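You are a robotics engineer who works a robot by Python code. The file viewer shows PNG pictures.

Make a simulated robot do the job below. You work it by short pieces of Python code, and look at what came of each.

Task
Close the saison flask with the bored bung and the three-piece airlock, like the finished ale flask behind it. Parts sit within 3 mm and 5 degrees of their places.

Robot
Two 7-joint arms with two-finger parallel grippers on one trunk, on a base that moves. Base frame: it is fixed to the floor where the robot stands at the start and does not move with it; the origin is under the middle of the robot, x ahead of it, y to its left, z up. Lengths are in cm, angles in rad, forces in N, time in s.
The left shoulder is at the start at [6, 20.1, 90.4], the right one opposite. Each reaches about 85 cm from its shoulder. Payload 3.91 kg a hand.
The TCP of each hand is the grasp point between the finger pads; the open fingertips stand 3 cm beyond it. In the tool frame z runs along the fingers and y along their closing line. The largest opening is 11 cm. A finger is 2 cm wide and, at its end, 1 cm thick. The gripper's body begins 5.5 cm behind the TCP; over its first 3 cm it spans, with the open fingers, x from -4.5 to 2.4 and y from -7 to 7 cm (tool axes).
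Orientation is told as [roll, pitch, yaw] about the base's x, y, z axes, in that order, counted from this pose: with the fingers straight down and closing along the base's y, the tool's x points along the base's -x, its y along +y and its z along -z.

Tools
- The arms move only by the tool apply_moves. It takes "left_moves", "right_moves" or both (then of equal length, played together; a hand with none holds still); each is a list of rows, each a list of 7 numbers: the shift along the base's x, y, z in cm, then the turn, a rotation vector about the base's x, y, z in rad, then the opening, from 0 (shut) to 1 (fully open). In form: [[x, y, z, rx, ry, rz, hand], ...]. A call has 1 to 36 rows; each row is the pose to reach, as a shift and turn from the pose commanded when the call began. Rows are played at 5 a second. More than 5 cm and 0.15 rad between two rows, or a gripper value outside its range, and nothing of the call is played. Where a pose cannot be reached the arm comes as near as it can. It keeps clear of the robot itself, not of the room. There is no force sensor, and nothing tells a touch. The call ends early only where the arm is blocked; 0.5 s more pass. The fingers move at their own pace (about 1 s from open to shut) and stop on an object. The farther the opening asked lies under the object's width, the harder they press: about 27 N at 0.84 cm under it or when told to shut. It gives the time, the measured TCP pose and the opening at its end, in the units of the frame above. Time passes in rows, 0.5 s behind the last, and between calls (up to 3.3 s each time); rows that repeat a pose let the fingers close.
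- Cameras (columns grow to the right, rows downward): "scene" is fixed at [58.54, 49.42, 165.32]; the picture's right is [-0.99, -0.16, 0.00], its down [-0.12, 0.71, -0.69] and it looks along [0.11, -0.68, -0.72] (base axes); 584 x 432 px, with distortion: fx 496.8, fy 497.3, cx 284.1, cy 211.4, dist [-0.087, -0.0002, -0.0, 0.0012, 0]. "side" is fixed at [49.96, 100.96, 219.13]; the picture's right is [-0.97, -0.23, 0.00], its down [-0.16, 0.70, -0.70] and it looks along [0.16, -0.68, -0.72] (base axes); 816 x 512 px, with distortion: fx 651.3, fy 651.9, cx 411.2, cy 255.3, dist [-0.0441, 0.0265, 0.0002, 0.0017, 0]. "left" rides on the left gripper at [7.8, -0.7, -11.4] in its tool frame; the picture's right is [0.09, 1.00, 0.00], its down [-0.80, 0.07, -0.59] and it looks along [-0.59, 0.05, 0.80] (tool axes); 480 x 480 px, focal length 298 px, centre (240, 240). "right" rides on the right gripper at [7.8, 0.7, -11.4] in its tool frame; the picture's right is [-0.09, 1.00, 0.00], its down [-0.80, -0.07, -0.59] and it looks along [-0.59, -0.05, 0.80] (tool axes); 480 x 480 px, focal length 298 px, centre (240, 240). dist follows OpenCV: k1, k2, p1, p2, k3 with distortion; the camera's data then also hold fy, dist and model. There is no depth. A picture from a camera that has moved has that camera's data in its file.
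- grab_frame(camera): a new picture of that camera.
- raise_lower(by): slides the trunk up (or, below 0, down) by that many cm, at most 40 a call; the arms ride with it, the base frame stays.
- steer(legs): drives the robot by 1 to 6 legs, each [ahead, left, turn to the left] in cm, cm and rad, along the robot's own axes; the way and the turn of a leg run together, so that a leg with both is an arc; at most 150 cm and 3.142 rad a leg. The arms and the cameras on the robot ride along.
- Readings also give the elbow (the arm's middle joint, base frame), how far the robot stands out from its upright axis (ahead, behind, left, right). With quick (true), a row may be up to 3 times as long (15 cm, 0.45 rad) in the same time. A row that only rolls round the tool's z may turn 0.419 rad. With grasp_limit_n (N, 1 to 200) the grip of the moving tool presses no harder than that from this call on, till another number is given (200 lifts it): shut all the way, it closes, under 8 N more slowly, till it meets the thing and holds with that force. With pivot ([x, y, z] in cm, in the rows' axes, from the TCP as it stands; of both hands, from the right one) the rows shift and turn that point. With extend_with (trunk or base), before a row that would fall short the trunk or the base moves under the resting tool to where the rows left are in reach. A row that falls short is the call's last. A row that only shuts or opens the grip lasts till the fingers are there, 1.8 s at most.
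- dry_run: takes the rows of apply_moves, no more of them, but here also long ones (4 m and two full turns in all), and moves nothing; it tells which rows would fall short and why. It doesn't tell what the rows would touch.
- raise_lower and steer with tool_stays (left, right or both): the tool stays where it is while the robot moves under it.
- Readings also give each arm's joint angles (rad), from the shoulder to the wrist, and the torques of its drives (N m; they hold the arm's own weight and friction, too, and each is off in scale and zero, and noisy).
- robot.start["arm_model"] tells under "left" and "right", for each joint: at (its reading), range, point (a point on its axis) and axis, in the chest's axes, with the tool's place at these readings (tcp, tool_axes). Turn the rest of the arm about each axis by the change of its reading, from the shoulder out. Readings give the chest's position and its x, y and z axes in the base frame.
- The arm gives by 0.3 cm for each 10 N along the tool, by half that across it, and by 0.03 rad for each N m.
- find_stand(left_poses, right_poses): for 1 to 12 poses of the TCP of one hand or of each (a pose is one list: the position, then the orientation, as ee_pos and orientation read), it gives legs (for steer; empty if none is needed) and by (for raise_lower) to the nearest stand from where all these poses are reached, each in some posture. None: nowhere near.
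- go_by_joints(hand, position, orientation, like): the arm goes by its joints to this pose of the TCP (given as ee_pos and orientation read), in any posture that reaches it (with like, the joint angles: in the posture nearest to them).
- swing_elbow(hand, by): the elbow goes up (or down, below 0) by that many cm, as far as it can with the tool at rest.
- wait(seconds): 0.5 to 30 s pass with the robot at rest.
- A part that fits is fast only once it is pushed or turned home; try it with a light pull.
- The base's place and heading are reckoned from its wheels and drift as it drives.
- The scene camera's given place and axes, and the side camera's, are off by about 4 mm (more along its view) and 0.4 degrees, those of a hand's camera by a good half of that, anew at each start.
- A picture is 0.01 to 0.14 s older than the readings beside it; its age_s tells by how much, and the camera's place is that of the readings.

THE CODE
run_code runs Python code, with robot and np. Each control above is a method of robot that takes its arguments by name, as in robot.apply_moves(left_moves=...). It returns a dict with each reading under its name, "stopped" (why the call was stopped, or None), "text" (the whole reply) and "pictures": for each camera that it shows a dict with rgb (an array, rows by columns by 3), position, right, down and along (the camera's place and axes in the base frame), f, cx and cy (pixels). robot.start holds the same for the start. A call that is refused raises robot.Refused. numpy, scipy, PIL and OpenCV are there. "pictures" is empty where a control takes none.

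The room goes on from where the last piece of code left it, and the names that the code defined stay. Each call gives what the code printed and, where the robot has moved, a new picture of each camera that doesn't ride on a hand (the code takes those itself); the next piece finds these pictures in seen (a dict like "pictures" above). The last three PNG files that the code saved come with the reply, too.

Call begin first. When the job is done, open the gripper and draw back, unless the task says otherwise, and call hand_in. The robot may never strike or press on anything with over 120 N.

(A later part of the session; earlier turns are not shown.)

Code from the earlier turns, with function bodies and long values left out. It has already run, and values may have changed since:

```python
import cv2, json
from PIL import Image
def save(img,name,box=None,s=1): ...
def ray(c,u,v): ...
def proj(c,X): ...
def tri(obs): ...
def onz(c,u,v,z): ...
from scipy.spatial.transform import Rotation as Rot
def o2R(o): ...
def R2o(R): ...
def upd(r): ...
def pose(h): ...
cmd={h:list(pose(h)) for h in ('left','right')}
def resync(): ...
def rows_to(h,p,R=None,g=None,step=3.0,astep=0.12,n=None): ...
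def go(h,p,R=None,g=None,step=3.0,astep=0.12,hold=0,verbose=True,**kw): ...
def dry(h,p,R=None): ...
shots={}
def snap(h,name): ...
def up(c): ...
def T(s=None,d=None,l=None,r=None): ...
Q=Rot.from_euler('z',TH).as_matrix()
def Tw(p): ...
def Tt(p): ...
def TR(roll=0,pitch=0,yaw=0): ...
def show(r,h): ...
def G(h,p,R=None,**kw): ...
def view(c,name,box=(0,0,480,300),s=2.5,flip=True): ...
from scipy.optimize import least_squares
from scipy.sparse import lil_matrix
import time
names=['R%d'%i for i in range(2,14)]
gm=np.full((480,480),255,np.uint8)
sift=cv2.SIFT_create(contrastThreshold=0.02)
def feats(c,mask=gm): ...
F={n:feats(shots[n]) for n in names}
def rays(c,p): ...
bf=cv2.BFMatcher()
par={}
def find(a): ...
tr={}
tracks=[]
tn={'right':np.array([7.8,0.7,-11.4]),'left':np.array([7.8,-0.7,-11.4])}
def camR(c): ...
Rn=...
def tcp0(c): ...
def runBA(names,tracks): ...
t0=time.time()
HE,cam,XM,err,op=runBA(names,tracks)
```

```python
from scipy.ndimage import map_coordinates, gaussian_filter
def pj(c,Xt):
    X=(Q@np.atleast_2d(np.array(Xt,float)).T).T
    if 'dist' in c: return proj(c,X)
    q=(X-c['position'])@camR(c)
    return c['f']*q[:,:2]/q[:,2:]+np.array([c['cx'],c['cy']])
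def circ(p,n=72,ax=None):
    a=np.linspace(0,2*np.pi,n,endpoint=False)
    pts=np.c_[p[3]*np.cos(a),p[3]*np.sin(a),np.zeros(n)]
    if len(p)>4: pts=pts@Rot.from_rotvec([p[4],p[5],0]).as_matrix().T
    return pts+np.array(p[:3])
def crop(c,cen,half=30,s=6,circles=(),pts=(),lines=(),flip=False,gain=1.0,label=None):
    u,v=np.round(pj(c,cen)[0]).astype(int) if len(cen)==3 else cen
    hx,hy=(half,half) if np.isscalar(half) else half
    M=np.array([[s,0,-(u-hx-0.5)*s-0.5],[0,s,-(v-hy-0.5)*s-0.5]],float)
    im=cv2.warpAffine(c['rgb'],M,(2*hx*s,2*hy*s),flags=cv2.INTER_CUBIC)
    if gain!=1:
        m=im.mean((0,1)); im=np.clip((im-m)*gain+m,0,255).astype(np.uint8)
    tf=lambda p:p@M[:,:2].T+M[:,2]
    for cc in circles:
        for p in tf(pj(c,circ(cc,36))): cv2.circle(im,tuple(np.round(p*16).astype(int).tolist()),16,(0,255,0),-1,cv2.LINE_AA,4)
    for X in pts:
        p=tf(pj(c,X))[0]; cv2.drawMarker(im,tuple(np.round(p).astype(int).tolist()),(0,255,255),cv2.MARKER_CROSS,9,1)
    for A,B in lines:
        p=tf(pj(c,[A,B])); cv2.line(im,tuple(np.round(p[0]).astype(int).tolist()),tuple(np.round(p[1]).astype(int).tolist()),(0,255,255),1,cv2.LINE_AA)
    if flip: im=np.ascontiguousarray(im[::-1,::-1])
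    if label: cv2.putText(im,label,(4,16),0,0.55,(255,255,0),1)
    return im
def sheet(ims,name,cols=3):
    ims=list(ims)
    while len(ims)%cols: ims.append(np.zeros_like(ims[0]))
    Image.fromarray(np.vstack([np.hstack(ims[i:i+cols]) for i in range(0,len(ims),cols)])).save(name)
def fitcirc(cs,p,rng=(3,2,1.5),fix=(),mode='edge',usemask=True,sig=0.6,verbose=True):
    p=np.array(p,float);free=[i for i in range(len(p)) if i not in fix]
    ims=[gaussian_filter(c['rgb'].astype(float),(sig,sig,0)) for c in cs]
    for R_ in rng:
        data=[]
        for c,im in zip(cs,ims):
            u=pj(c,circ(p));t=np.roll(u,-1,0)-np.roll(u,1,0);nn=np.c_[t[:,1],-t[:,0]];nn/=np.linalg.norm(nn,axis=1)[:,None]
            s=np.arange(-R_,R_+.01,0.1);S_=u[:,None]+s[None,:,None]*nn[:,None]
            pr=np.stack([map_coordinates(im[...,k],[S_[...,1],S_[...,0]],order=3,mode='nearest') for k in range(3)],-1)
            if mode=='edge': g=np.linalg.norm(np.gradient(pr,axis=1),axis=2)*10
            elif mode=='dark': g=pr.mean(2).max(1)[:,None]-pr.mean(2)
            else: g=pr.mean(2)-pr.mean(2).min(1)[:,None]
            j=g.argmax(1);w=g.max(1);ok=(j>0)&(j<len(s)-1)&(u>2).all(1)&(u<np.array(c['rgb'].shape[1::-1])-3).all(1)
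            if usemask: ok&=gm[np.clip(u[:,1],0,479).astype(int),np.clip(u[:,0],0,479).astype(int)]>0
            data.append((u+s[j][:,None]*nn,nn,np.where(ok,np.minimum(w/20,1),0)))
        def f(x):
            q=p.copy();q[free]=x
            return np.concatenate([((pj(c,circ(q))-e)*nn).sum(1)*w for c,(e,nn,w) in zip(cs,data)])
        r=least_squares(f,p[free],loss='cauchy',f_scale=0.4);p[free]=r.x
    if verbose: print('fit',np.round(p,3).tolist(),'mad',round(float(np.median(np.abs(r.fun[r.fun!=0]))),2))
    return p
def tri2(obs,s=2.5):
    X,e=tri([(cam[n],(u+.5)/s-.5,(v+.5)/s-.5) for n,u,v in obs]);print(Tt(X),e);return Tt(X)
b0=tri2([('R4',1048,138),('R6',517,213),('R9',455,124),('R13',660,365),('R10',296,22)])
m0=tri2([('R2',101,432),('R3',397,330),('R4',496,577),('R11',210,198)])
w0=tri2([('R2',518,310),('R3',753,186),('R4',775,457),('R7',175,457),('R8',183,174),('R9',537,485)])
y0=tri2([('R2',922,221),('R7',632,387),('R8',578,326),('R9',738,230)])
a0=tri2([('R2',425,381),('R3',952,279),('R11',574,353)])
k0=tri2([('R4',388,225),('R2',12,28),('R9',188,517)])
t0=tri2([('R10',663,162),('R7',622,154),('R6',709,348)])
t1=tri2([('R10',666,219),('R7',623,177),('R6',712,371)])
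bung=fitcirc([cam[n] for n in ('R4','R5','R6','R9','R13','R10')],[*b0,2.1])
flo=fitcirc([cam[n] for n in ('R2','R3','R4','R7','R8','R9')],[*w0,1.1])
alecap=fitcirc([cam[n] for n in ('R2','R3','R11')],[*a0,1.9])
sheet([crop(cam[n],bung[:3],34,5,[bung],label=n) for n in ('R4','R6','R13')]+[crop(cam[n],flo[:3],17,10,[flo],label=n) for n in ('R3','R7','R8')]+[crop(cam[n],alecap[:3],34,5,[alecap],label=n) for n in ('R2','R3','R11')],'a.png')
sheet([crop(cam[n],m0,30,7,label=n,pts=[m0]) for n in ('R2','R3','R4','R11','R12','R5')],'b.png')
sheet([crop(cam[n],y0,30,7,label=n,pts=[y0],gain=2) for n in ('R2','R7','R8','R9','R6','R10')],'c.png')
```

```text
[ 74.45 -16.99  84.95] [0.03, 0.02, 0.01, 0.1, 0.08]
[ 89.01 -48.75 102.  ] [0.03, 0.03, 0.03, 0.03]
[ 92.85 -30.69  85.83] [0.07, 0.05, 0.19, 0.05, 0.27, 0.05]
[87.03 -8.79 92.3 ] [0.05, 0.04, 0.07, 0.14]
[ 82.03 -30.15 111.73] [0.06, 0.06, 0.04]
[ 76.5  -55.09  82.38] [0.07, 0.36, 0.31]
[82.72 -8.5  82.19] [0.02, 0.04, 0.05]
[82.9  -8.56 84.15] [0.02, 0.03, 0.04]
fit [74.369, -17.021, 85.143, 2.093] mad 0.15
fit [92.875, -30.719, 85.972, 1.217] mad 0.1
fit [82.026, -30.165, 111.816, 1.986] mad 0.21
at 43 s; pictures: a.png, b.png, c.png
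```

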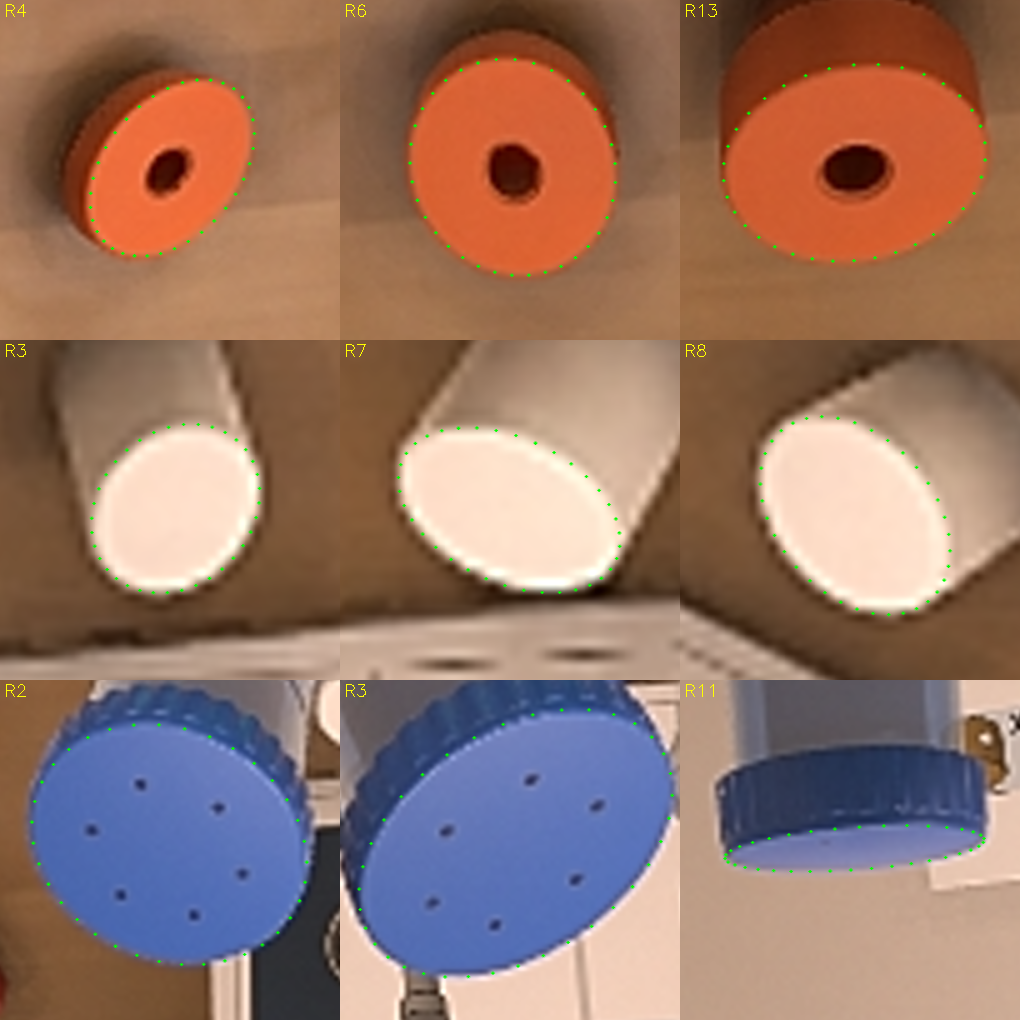

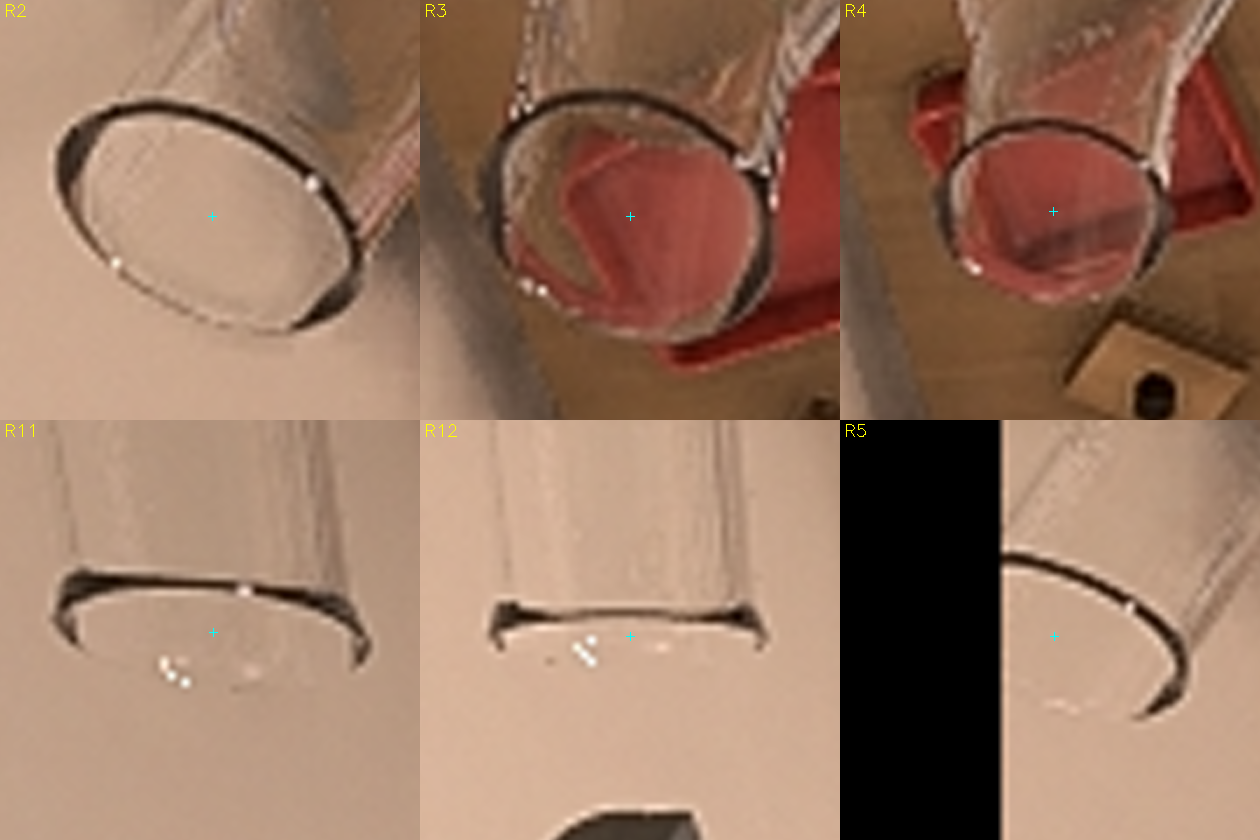

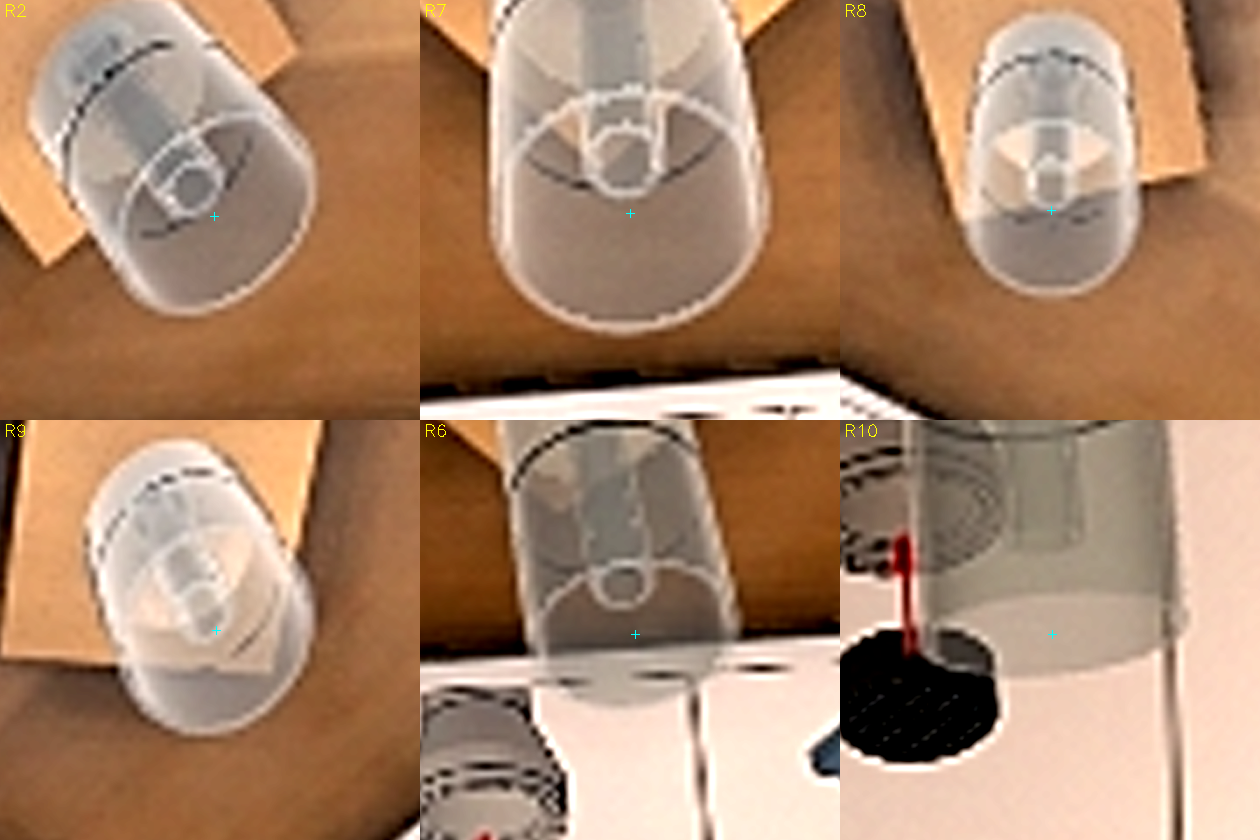

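```python
def profile(c,xy,z0,z1,w=3,s=60,gain=1,label=None,circles=(),grid=True):
    C=Tt(c['position']);d=np.array([xy[0]-C[0],xy[1]-C[1],0]);d/=np.linalg.norm(d);rt=np.array([d[1],-d[0],0])
    us=np.arange(-w,w,1/s)[:int(round(2*w*s))];zs=np.arange(z1,z0,-1/s)[:int(round((z1-z0)*s))]
    U,Z=np.meshgrid(us,zs);X=np.array([xy[0],xy[1],0])+U[...,None]*rt+Z[...,None]*np.array([0,0,1.])
    p=pj(c,X.reshape(-1,3)).reshape(U.shape+(2,)).astype(np.float32)
    im=cv2.remap(c['rgb'],p[...,0],p[...,1],cv2.INTER_CUBIC)
    if gain!=1:
        m=im.mean((0,1)); im=np.clip((im-m)*gain+m,0,255).astype(np.uint8)
    for z in np.arange(np.ceil(z0*2)/2,z1,0.5):
        y=int(round((z1-z)*s));cv2.line(im,(0,y),(12 if z%1 else 20,y),(0,255,255),1);cv2.line(im,(im.shape[1]-12,y),(im.shape[1],y),(0,255,255),1)
        if z%1==0: cv2.putText(im,'%d'%z,(22,y+4),0,0.4,(0,255,255),1)
        if grid:
            for u in np.arange(-2,2.1,1): cv2.circle(im,(int(round((u+w)*s)),y),1,(0,255,255),-1)
    for cc in circles:
        P_=circ(cc,48);v=P_-C;t=((np.array([xy[0],xy[1],0])-C)@d)/(v@d);Y=C+v*t[:,None]
        for y in Y: cv2.circle(im,(int(round((((y-np.array([xy[0],xy[1],0]))@rt)+w)*s*16)),int(round((z1-y[2])*s*16))),16,(0,255,0),-1,cv2.LINE_AA,4)
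    if label: cv2.putText(im,label+' rt=(%.2f,%.2f)'%(rt[0],rt[1]),(50,16),0,0.5,(255,255,0),1)
    return im
mouth=fitcirc([cam[n] for n in ('R2','R3','R4','R5')],[*m0,1.95],mode='dark')
body=fitcirc([cam[n] for n in ('R2','R7','R8','R9','R6')],[87.0,-8.8,92.3,1.7],mode='light',rng=(2,1.5,1.5))
sheet([profile(cam['R12'],alecap,99,113,3,70,1.3,'R12'),profile(cam['R11'],alecap,99,113,3,70,1.3,'R11'),profile(cam['R10'],body,80.5,94.5,3,70,1.5,'R10')],'a.png')
sheet([profile(cam[n],mouth,98,104,3,70,1.5,n) for n in ('R12','R11','R2','R3','R4')]+[profile(cam['R13'],bung,80.5,86.5,3,70,1.5,'R13',[bung,[*bung[:2],83.45,2.1],[*bung[:2],82.15,1.55]])],'b.png')
sheet([crop(cam[n],body[:3],30,7,[body],label=n,gain=2) for n in ('R2','R7','R8')]+[crop(cam[n],mouth[:3],30,7,[mouth],label=n) for n in ('R2','R3','R4')],'c.png')
```

```text
fit [89.099, -48.779, 101.952, 2.131] mad 0.2
fit [87.003, -8.81, 92.37, 1.643] mad 0.3
at 43 s; pictures: a.png, b.png, c.png
```

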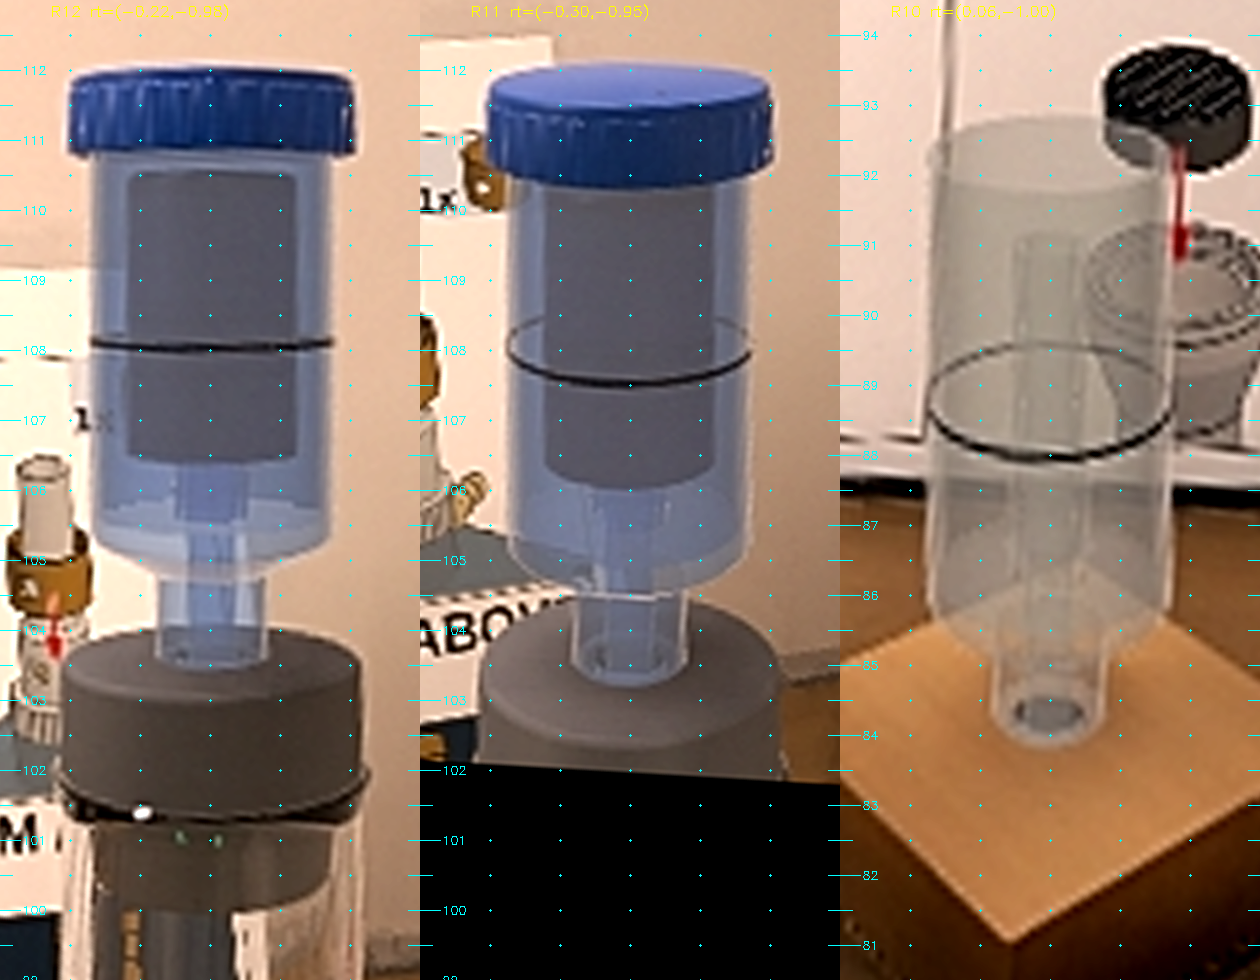

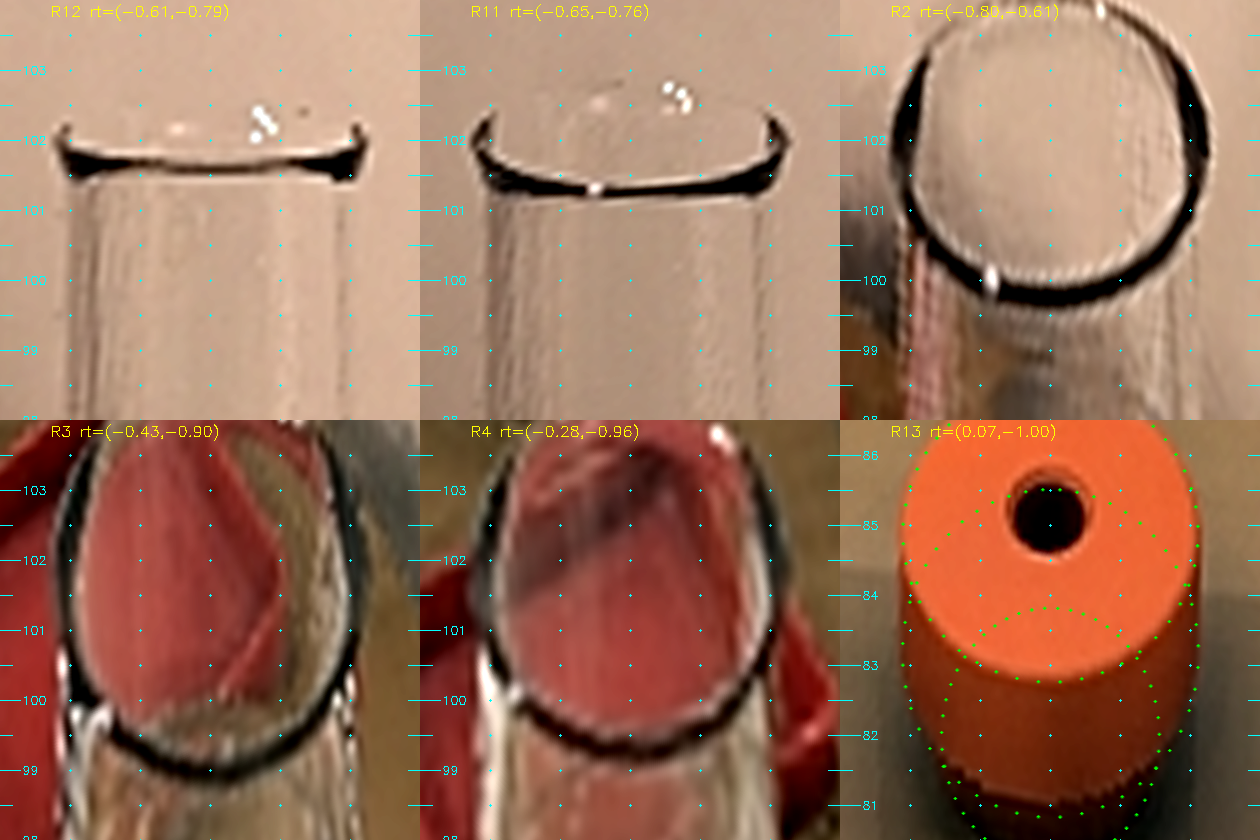

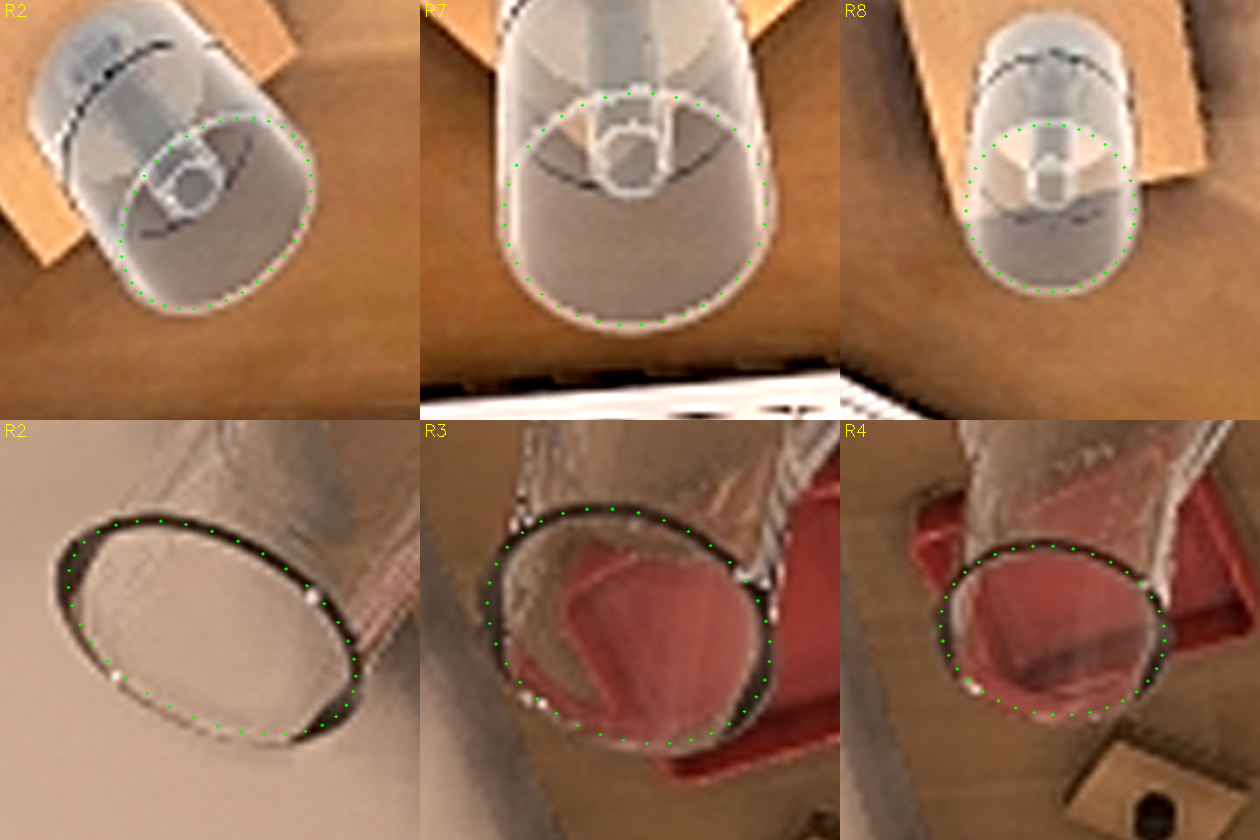

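```python
good=[j for j in range(len(tracks)) if err[op==j].max()<1.0]
MD=[];MI=[]
for j in good:
    for a,p in tracks[j][1]:
        i=np.argmin(np.linalg.norm(F[a][0]-p,axis=1)+0); 
        for i in np.where(np.linalg.norm(F[a][0]-p,axis=1)<1e-6)[0]: MD.append(F[a][1][i]);MI.append(j)
MD=np.array(MD);MI=np.array(MI);print(len(good),MD.shape)
HEt={'right':tn['right']+HE[0,:3],'left':tn['left'].copy()}
HER={'right':Rot.from_rotvec(HE[0,3:]).as_matrix()@Rn['right'],'left':Rn['left']}
def mkcam(c,T_,Rt):
    h=c['hand'];Rc=Rt@HER[h];d=dict(c);d.update(position=T_+Rt@HEt[h],right=Rc[:,0],down=Rc[:,1],along=Rc[:,2],cx=239.5,cy=239.5,tcpT=Tt(T_),RT=Q.T@Rt);return d
def locate(c,mask=None,verbose=True):
    T0=tcp0(c);Rt=c['R'];d=mkcam(c,T0,Rt)
    m=np.full((480,480),255,np.uint8);m[275:]=0
    p,de=feats(c,m)
    uv=pj(d,Tt(XM));pairs={}
    for j in good:
        near=np.where(np.linalg.norm(p-uv[j],axis=1)<5)[0]
        if len(near)==0: continue
        dd=np.linalg.norm(de[near][:,None]-MD[MI==j][None],axis=2).min(1)
        if dd.min()<230: pairs[j]=p[near[dd.argmin()]]
    js=list(pairs);X=Tt(XM[js]) if js else np.zeros((0,3));U=np.array([pairs[j] for j in js]).reshape(-1,2)
    sg=np.array([.06,.06,.06,.002,.002,.002])*(1 if c['hand']=='right' else 3)
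    def f(x):
        dd=mkcam(c,T0+x[:3],Rot.from_rotvec(x[3:]).as_matrix()@Rt)
        if not js: return x/sg
        r=(pj(dd,X)-U)/0.4;s=np.sqrt((r**2).sum(1))+1e-9; w=np.sqrt(8*np.log1p(s**2/8))/s
        return np.r_[(r*w[:,None]).ravel(),x/sg]
    r=least_squares(f,np.zeros(6),x_scale=sg);x=r.x
    d=mkcam(c,T0+x[:3],Rot.from_rotvec(x[3:]).as_matrix()@Rt)
    if verbose: print('loc n',len(js),'med px',round(float(np.median(np.linalg.norm(pj(d,X)-U,axis=1))),2) if js else None,'corr',Tt(x[:3]),np.round(x[3:],4).tolist(),'-> tcp',d['tcpT'],'ori',np.round(R2o(d['RT']),4).tolist())
    return d
def look(h,name):
    cam[name]=locate(snap(h,name));return cam[name]
G('right',[72,-18,102],TR(0,-0.2,0),g=0.58)
G('right',[bung[0],bung[1],94],TR(0,0,0),hold=2)
c=look('right','B1')
b=fitcirc([c],bung,fix=(2,3),usemask=False)
im=crop(c,(240,150),(240,150),2,[bung],pts=[c['tcpT'],c['tcpT']+c['RT']@[0,0,3]]);Image.fromarray(im).save('a.png')
```

```text
344 (1831, 128)
right t 44.8 Tpos [ 72.27 -17.93 102.14] Tori [-0.004, -0.201, 0.002] w 6.35 stopped None
   q [-0.478, 0.456, -0.002, 2.072, -0.653, 0.7, 0.963] Telbow [ 51.96 -34.45 143.37] tq [-3.75, -9.11, 1.35, -4.1, -0.16, -0.12, 0.05]
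right t 46.0 Tpos [ 74.44 -17.14  94.04] Tori [-0.001, 0.003, -0.002] w 6.35 stopped None
   q [-0.333, 0.747, 0.03, 1.892, -0.548, 0.707, 0.813] Telbow [ 60.26 -31.94 138.42] tq [-4.9, -12.95, 1.67, -3.41, -0.09, -0.08, 0.05]
loc n 6 med px 0.68 corr [-0.03  0.08  0.04] [0.0016, 0.0002, 0.0017] -> tcp [ 74.45 -17.05  94.07] ori [0.0006, 0.0028, -0.0003]
fit [74.349, -17.021, 85.143, 2.093] mad 0.1
at 46 s; pictures: scene, side, a.png
```

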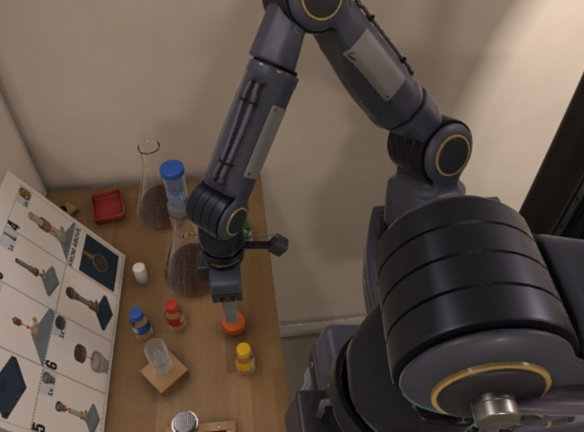

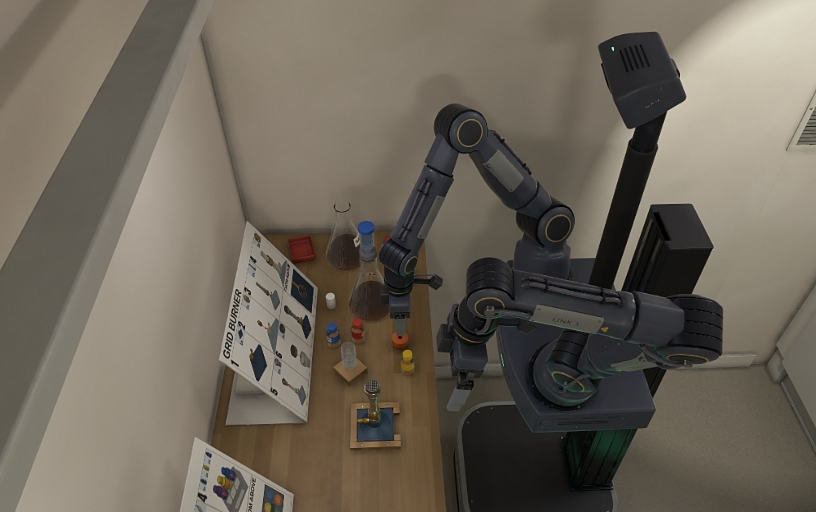

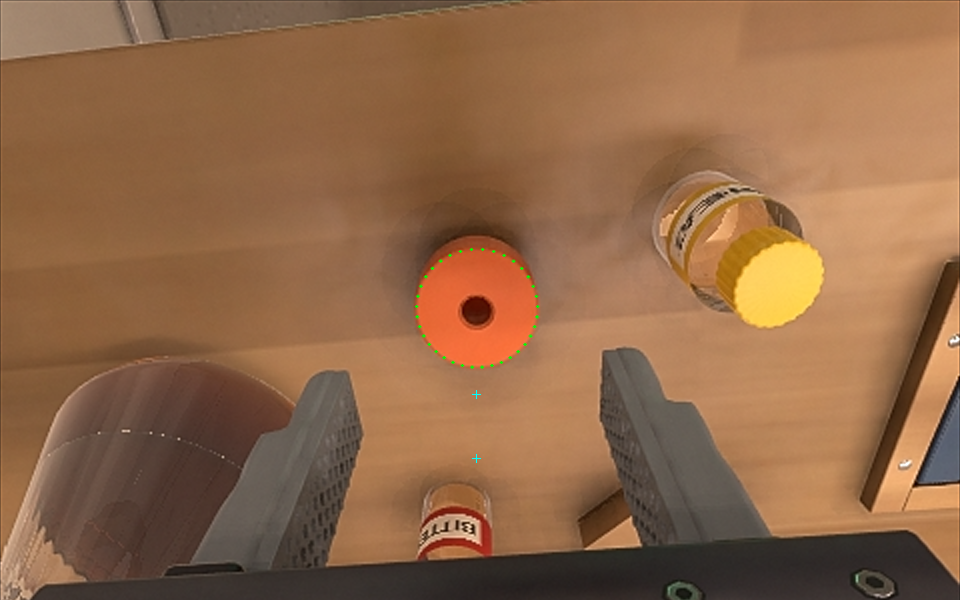

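```python
def fingerpts(c,w):
    return [c['tcpT']+c['RT']@np.array([x,y,3]) for x in (-1,1) for y in (-w/2,w/2)]
G('right',[bung[0]-0.05,bung[1],87.0],step=1.5,hold=2)
c=look('right','B2')
b=fitcirc([c],bung,fix=(2,3),usemask=False)
im=crop(c,(240,180),(120,90),5,[b],pts=fingerpts(c,6.35));Image.fromarray(im).save('a.png')
```

```text
right t 47.5 Tpos [ 74.39 -17.02  87.04] Tori [-0.001, 0.003, -0.002] w 6.35 stopped None
   q [-0.339, 0.923, -0.049, 1.883, -0.613, 0.525, 0.867] Telbow [ 64.22 -28.95 134.79] tq [-5.44, -14.1, 1.42, -2.15, -0.06, -0.01, 0.06]
loc n 0 med px None corr [0. 0. 0.] [0.0, 0.0, 0.0] -> tcp [ 74.45 -17.08  87.08] ori [-0.001, 0.003, -0.002]
fit [74.316, -17.111, 85.143, 2.093] mad 0.27
at 48 s; pictures: scene, side, a.png
```

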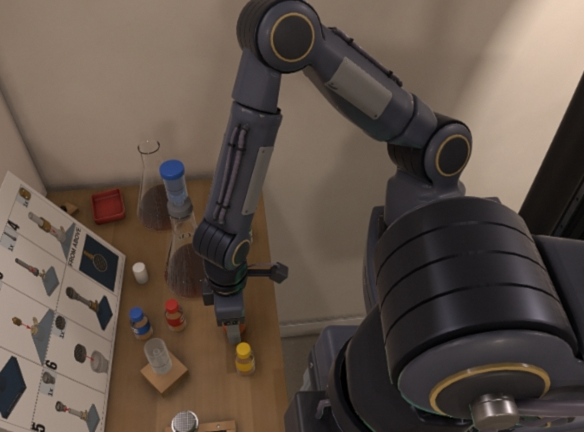

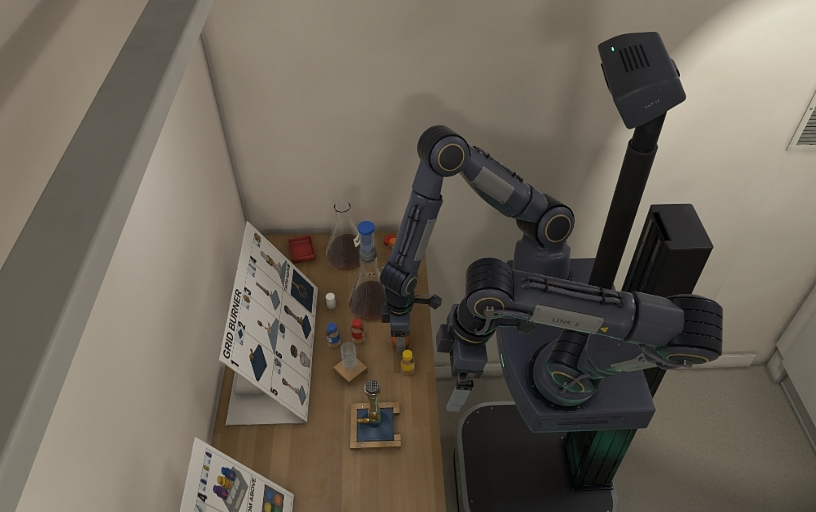

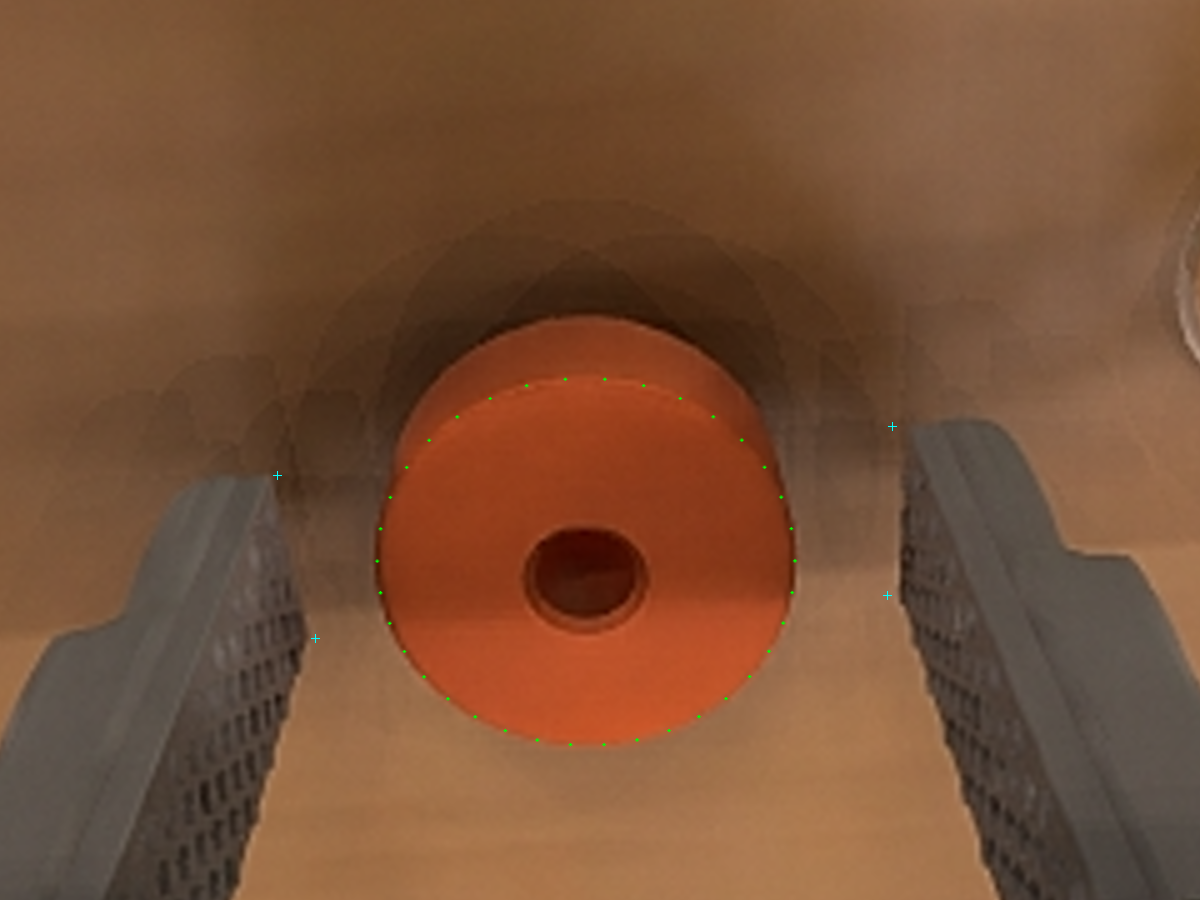

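```python
G('right',[bung[0]-0.13,bung[1]-0.02,86.8],hold=1)
c=look('right','B3'); b=fitcirc([c],bung,fix=(2,3),usemask=False); print('in tool before',c['RT'].T@(b[:3]-c['tcpT']))
G('right',Tt(cmd['right'][0]),g=0.42,hold=2)
G('right',Tt(cmd['right'][0]),g=0.0,hold=4)
c=look('right','B4'); b=fitcirc([c],bung,fix=(2,3),usemask=False); held=c['RT'].T@(b[:3]-c['tcpT']);print('in tool closed',held)
i1=crop(c,(240,180),(70,60),5,[b])
G('right',Tt(cmd['right'][0])+[0,0,7],step=1.5,hold=1)
c=look('right','B5'); p=c['tcpT']+c['RT']@held; b=fitcirc([c],[*p,bung[3]],fix=(2,3),usemask=False); print('in tool lifted',c['RT'].T@(b[:3]-c['tcpT']))
sheet([i1,crop(c,(240,180),(70,60),5,[b])],'a.png',2)
```

```text
right t 48.3 Tpos [ 74.4  -17.05  86.9 ] Tori [-0.001, 0.003, -0.002] w 6.35 stopped None
   q [-0.339, 0.929, -0.052, 1.885, -0.614, 0.52, 0.869] Telbow [ 64.22 -28.89 134.46] tq [-5.36, -13.3, 1.63, -2.65, 0.02, 0.03, 0.03]
loc n 0 med px None corr [0. 0. 0.] [0.0, 0.0, 0.0] -> tcp [ 74.47 -17.05  86.91] ori [-0.001, 0.003, -0.002]
fit [74.425, -17.023, 85.143, 2.093] mad 0.38
in tool before [0.04 0.03 1.77]
right t 49.4 Tpos [ 74.38 -17.06  86.95] Tori [-0.001, 0.003, -0.002] w 4.65 stopped None
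   q [-0.337, 0.927, -0.052, 1.885, -0.614, 0.522, 0.867] Telbow [ 64.21 -29.   134.73] tq [-5.13, -13.64, 1.53, -2.36, 0.0, 0.01, 0.03]
right t 51.0 Tpos [ 74.4  -17.1   86.91] Tori [-0.003, 0.001, -0.001] w 4.16 stopped None
   q [-0.342, 0.929, -0.058, 1.885, -0.616, 0.52, 0.871] Telbow [ 64.42 -29.04 134.63] tq [-5.1, -13.82, 1.54, -2.42, 0.01, 0.0, 0.02]
loc n 0 med px None corr [0. 0. 0.] [0.0, 0.0, 0.0] -> tcp [ 74.48 -17.12  86.91] ori [-0.003, 0.001, -0.001]
fit [74.522, -17.069, 85.143, 2.093] mad 0.47
in tool closed [-0.04  0.06  1.76]
right t 52.9 Tpos [ 74.34 -17.14  93.89] Tori [-0.003, 0.001, -0.001] w 0.0 stopped None
   q [-0.328, 0.749, 0.035, 1.897, -0.567, 0.703, 0.829] Telbow [ 60.5  -32.1  138.39] tq [-4.39, -11.96, 1.58, -3.21, -0.07, -0.09, 0.0]
loc n 4 med px 0.97 corr [0.01 0.03 0.  ] [-0.0009, 0.0001, 0.0009] -> tcp [ 74.46 -17.09  93.78] ori [-0.0038, 0.0013, -0.0001]
fit [74.362, -17.095, 92.017, 2.093] mad 0.08
in tool lifted [ 0.09 -0.    1.76]
at 53 s; pictures: scene, side, a.png
```

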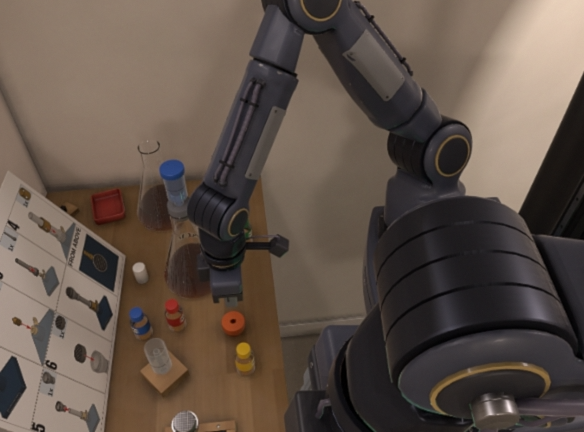

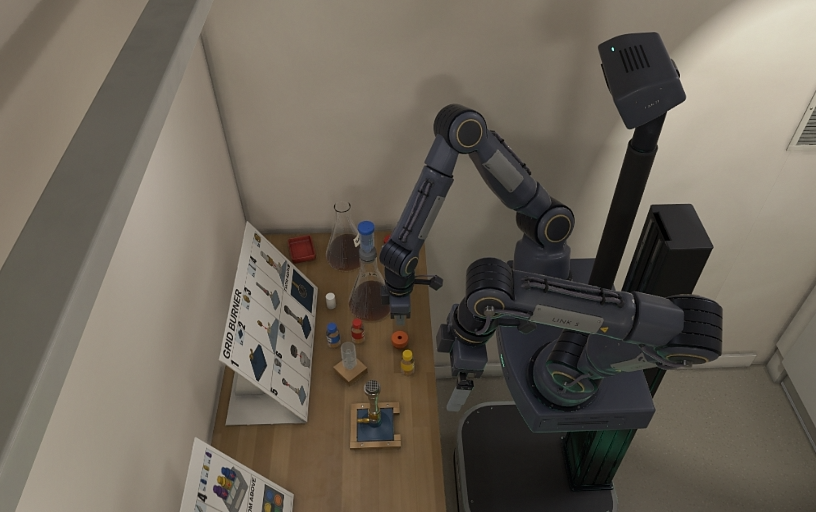

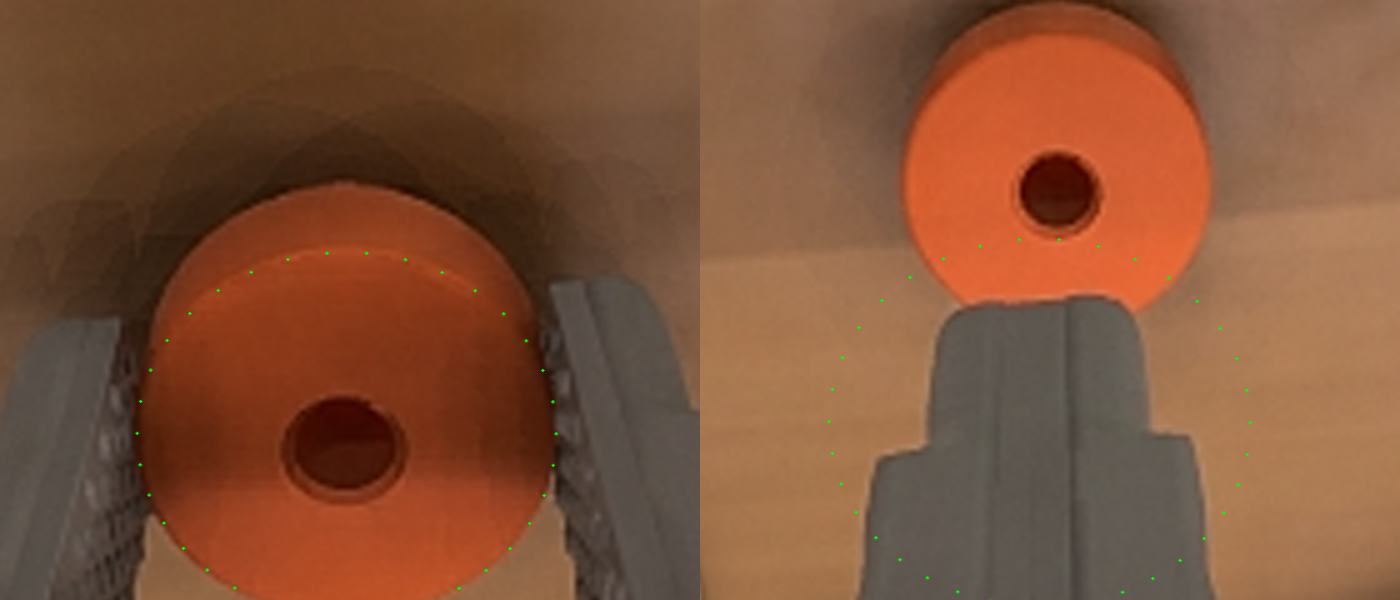

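```python
G('right',[bung[0],bung[1],94],g=0.58,hold=5)
c=look('right','B6')
b=fitcirc([c],bung,fix=(2,3),usemask=False,rng=(8,4,2,1.5))
for n in ('B1','B2','B3','B4','B5','B6'):
    print(n,end=' ');fitcirc([cam[n]],bung,fix=(3,),usemask=False,rng=(5,3,2,1.5))
sheet([crop(cam[n],bung[:3],60,5,[bung],label=n) for n in ('B1','B6')],'a.png',2)
im=crop(cam['B4'],(240,190),(120,100),5,pts=fingerpts(cam['B4'],4.16));Image.fromarray(im).save('b.png')
im=crop(cam['B5'],(240,190),(120,100),5,pts=fingerpts(cam['B5'],0));Image.fromarray(im).save('c.png')
```

```text
right t 54.2 Tpos [ 74.48 -17.18  94.1 ] Tori [-0.001, 0.002, -0.002] w 6.39 stopped None
   q [-0.325, 0.747, 0.04, 1.888, -0.56, 0.714, 0.822] Telbow [ 60.57 -32.17 138.08] tq [-4.75, -12.67, 1.95, -3.42, -0.02, 0.01, 0.02]
loc n 2 med px 1.15 corr [-0.05  0.   -0.04] [-0.0011, 0.0008, 0.0011] -> tcp [ 74.53 -17.13  94.01] ori [-0.0019, 0.0031, -0.0009]
fit [74.416, -16.974, 85.143, 2.093] mad 0.11
B1 fit [74.341, -17.019, 85.163, 2.093] mad 0.1
B2 fit [74.255, -17.11, 85.244, 2.093] mad 0.1
B3 fit [74.334, -17.02, 85.285, 2.093] mad 0.1
B4 fit [74.384, -17.074, 85.343, 2.093] mad 0.11
B5 fit [74.502, -16.904, 85.105, 2.093] mad 0.1
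B6 fit [74.397, -16.973, 85.194, 2.093] mad 0.1
at 54 s; pictures: scene, side, a.png, b.png, c.png
```

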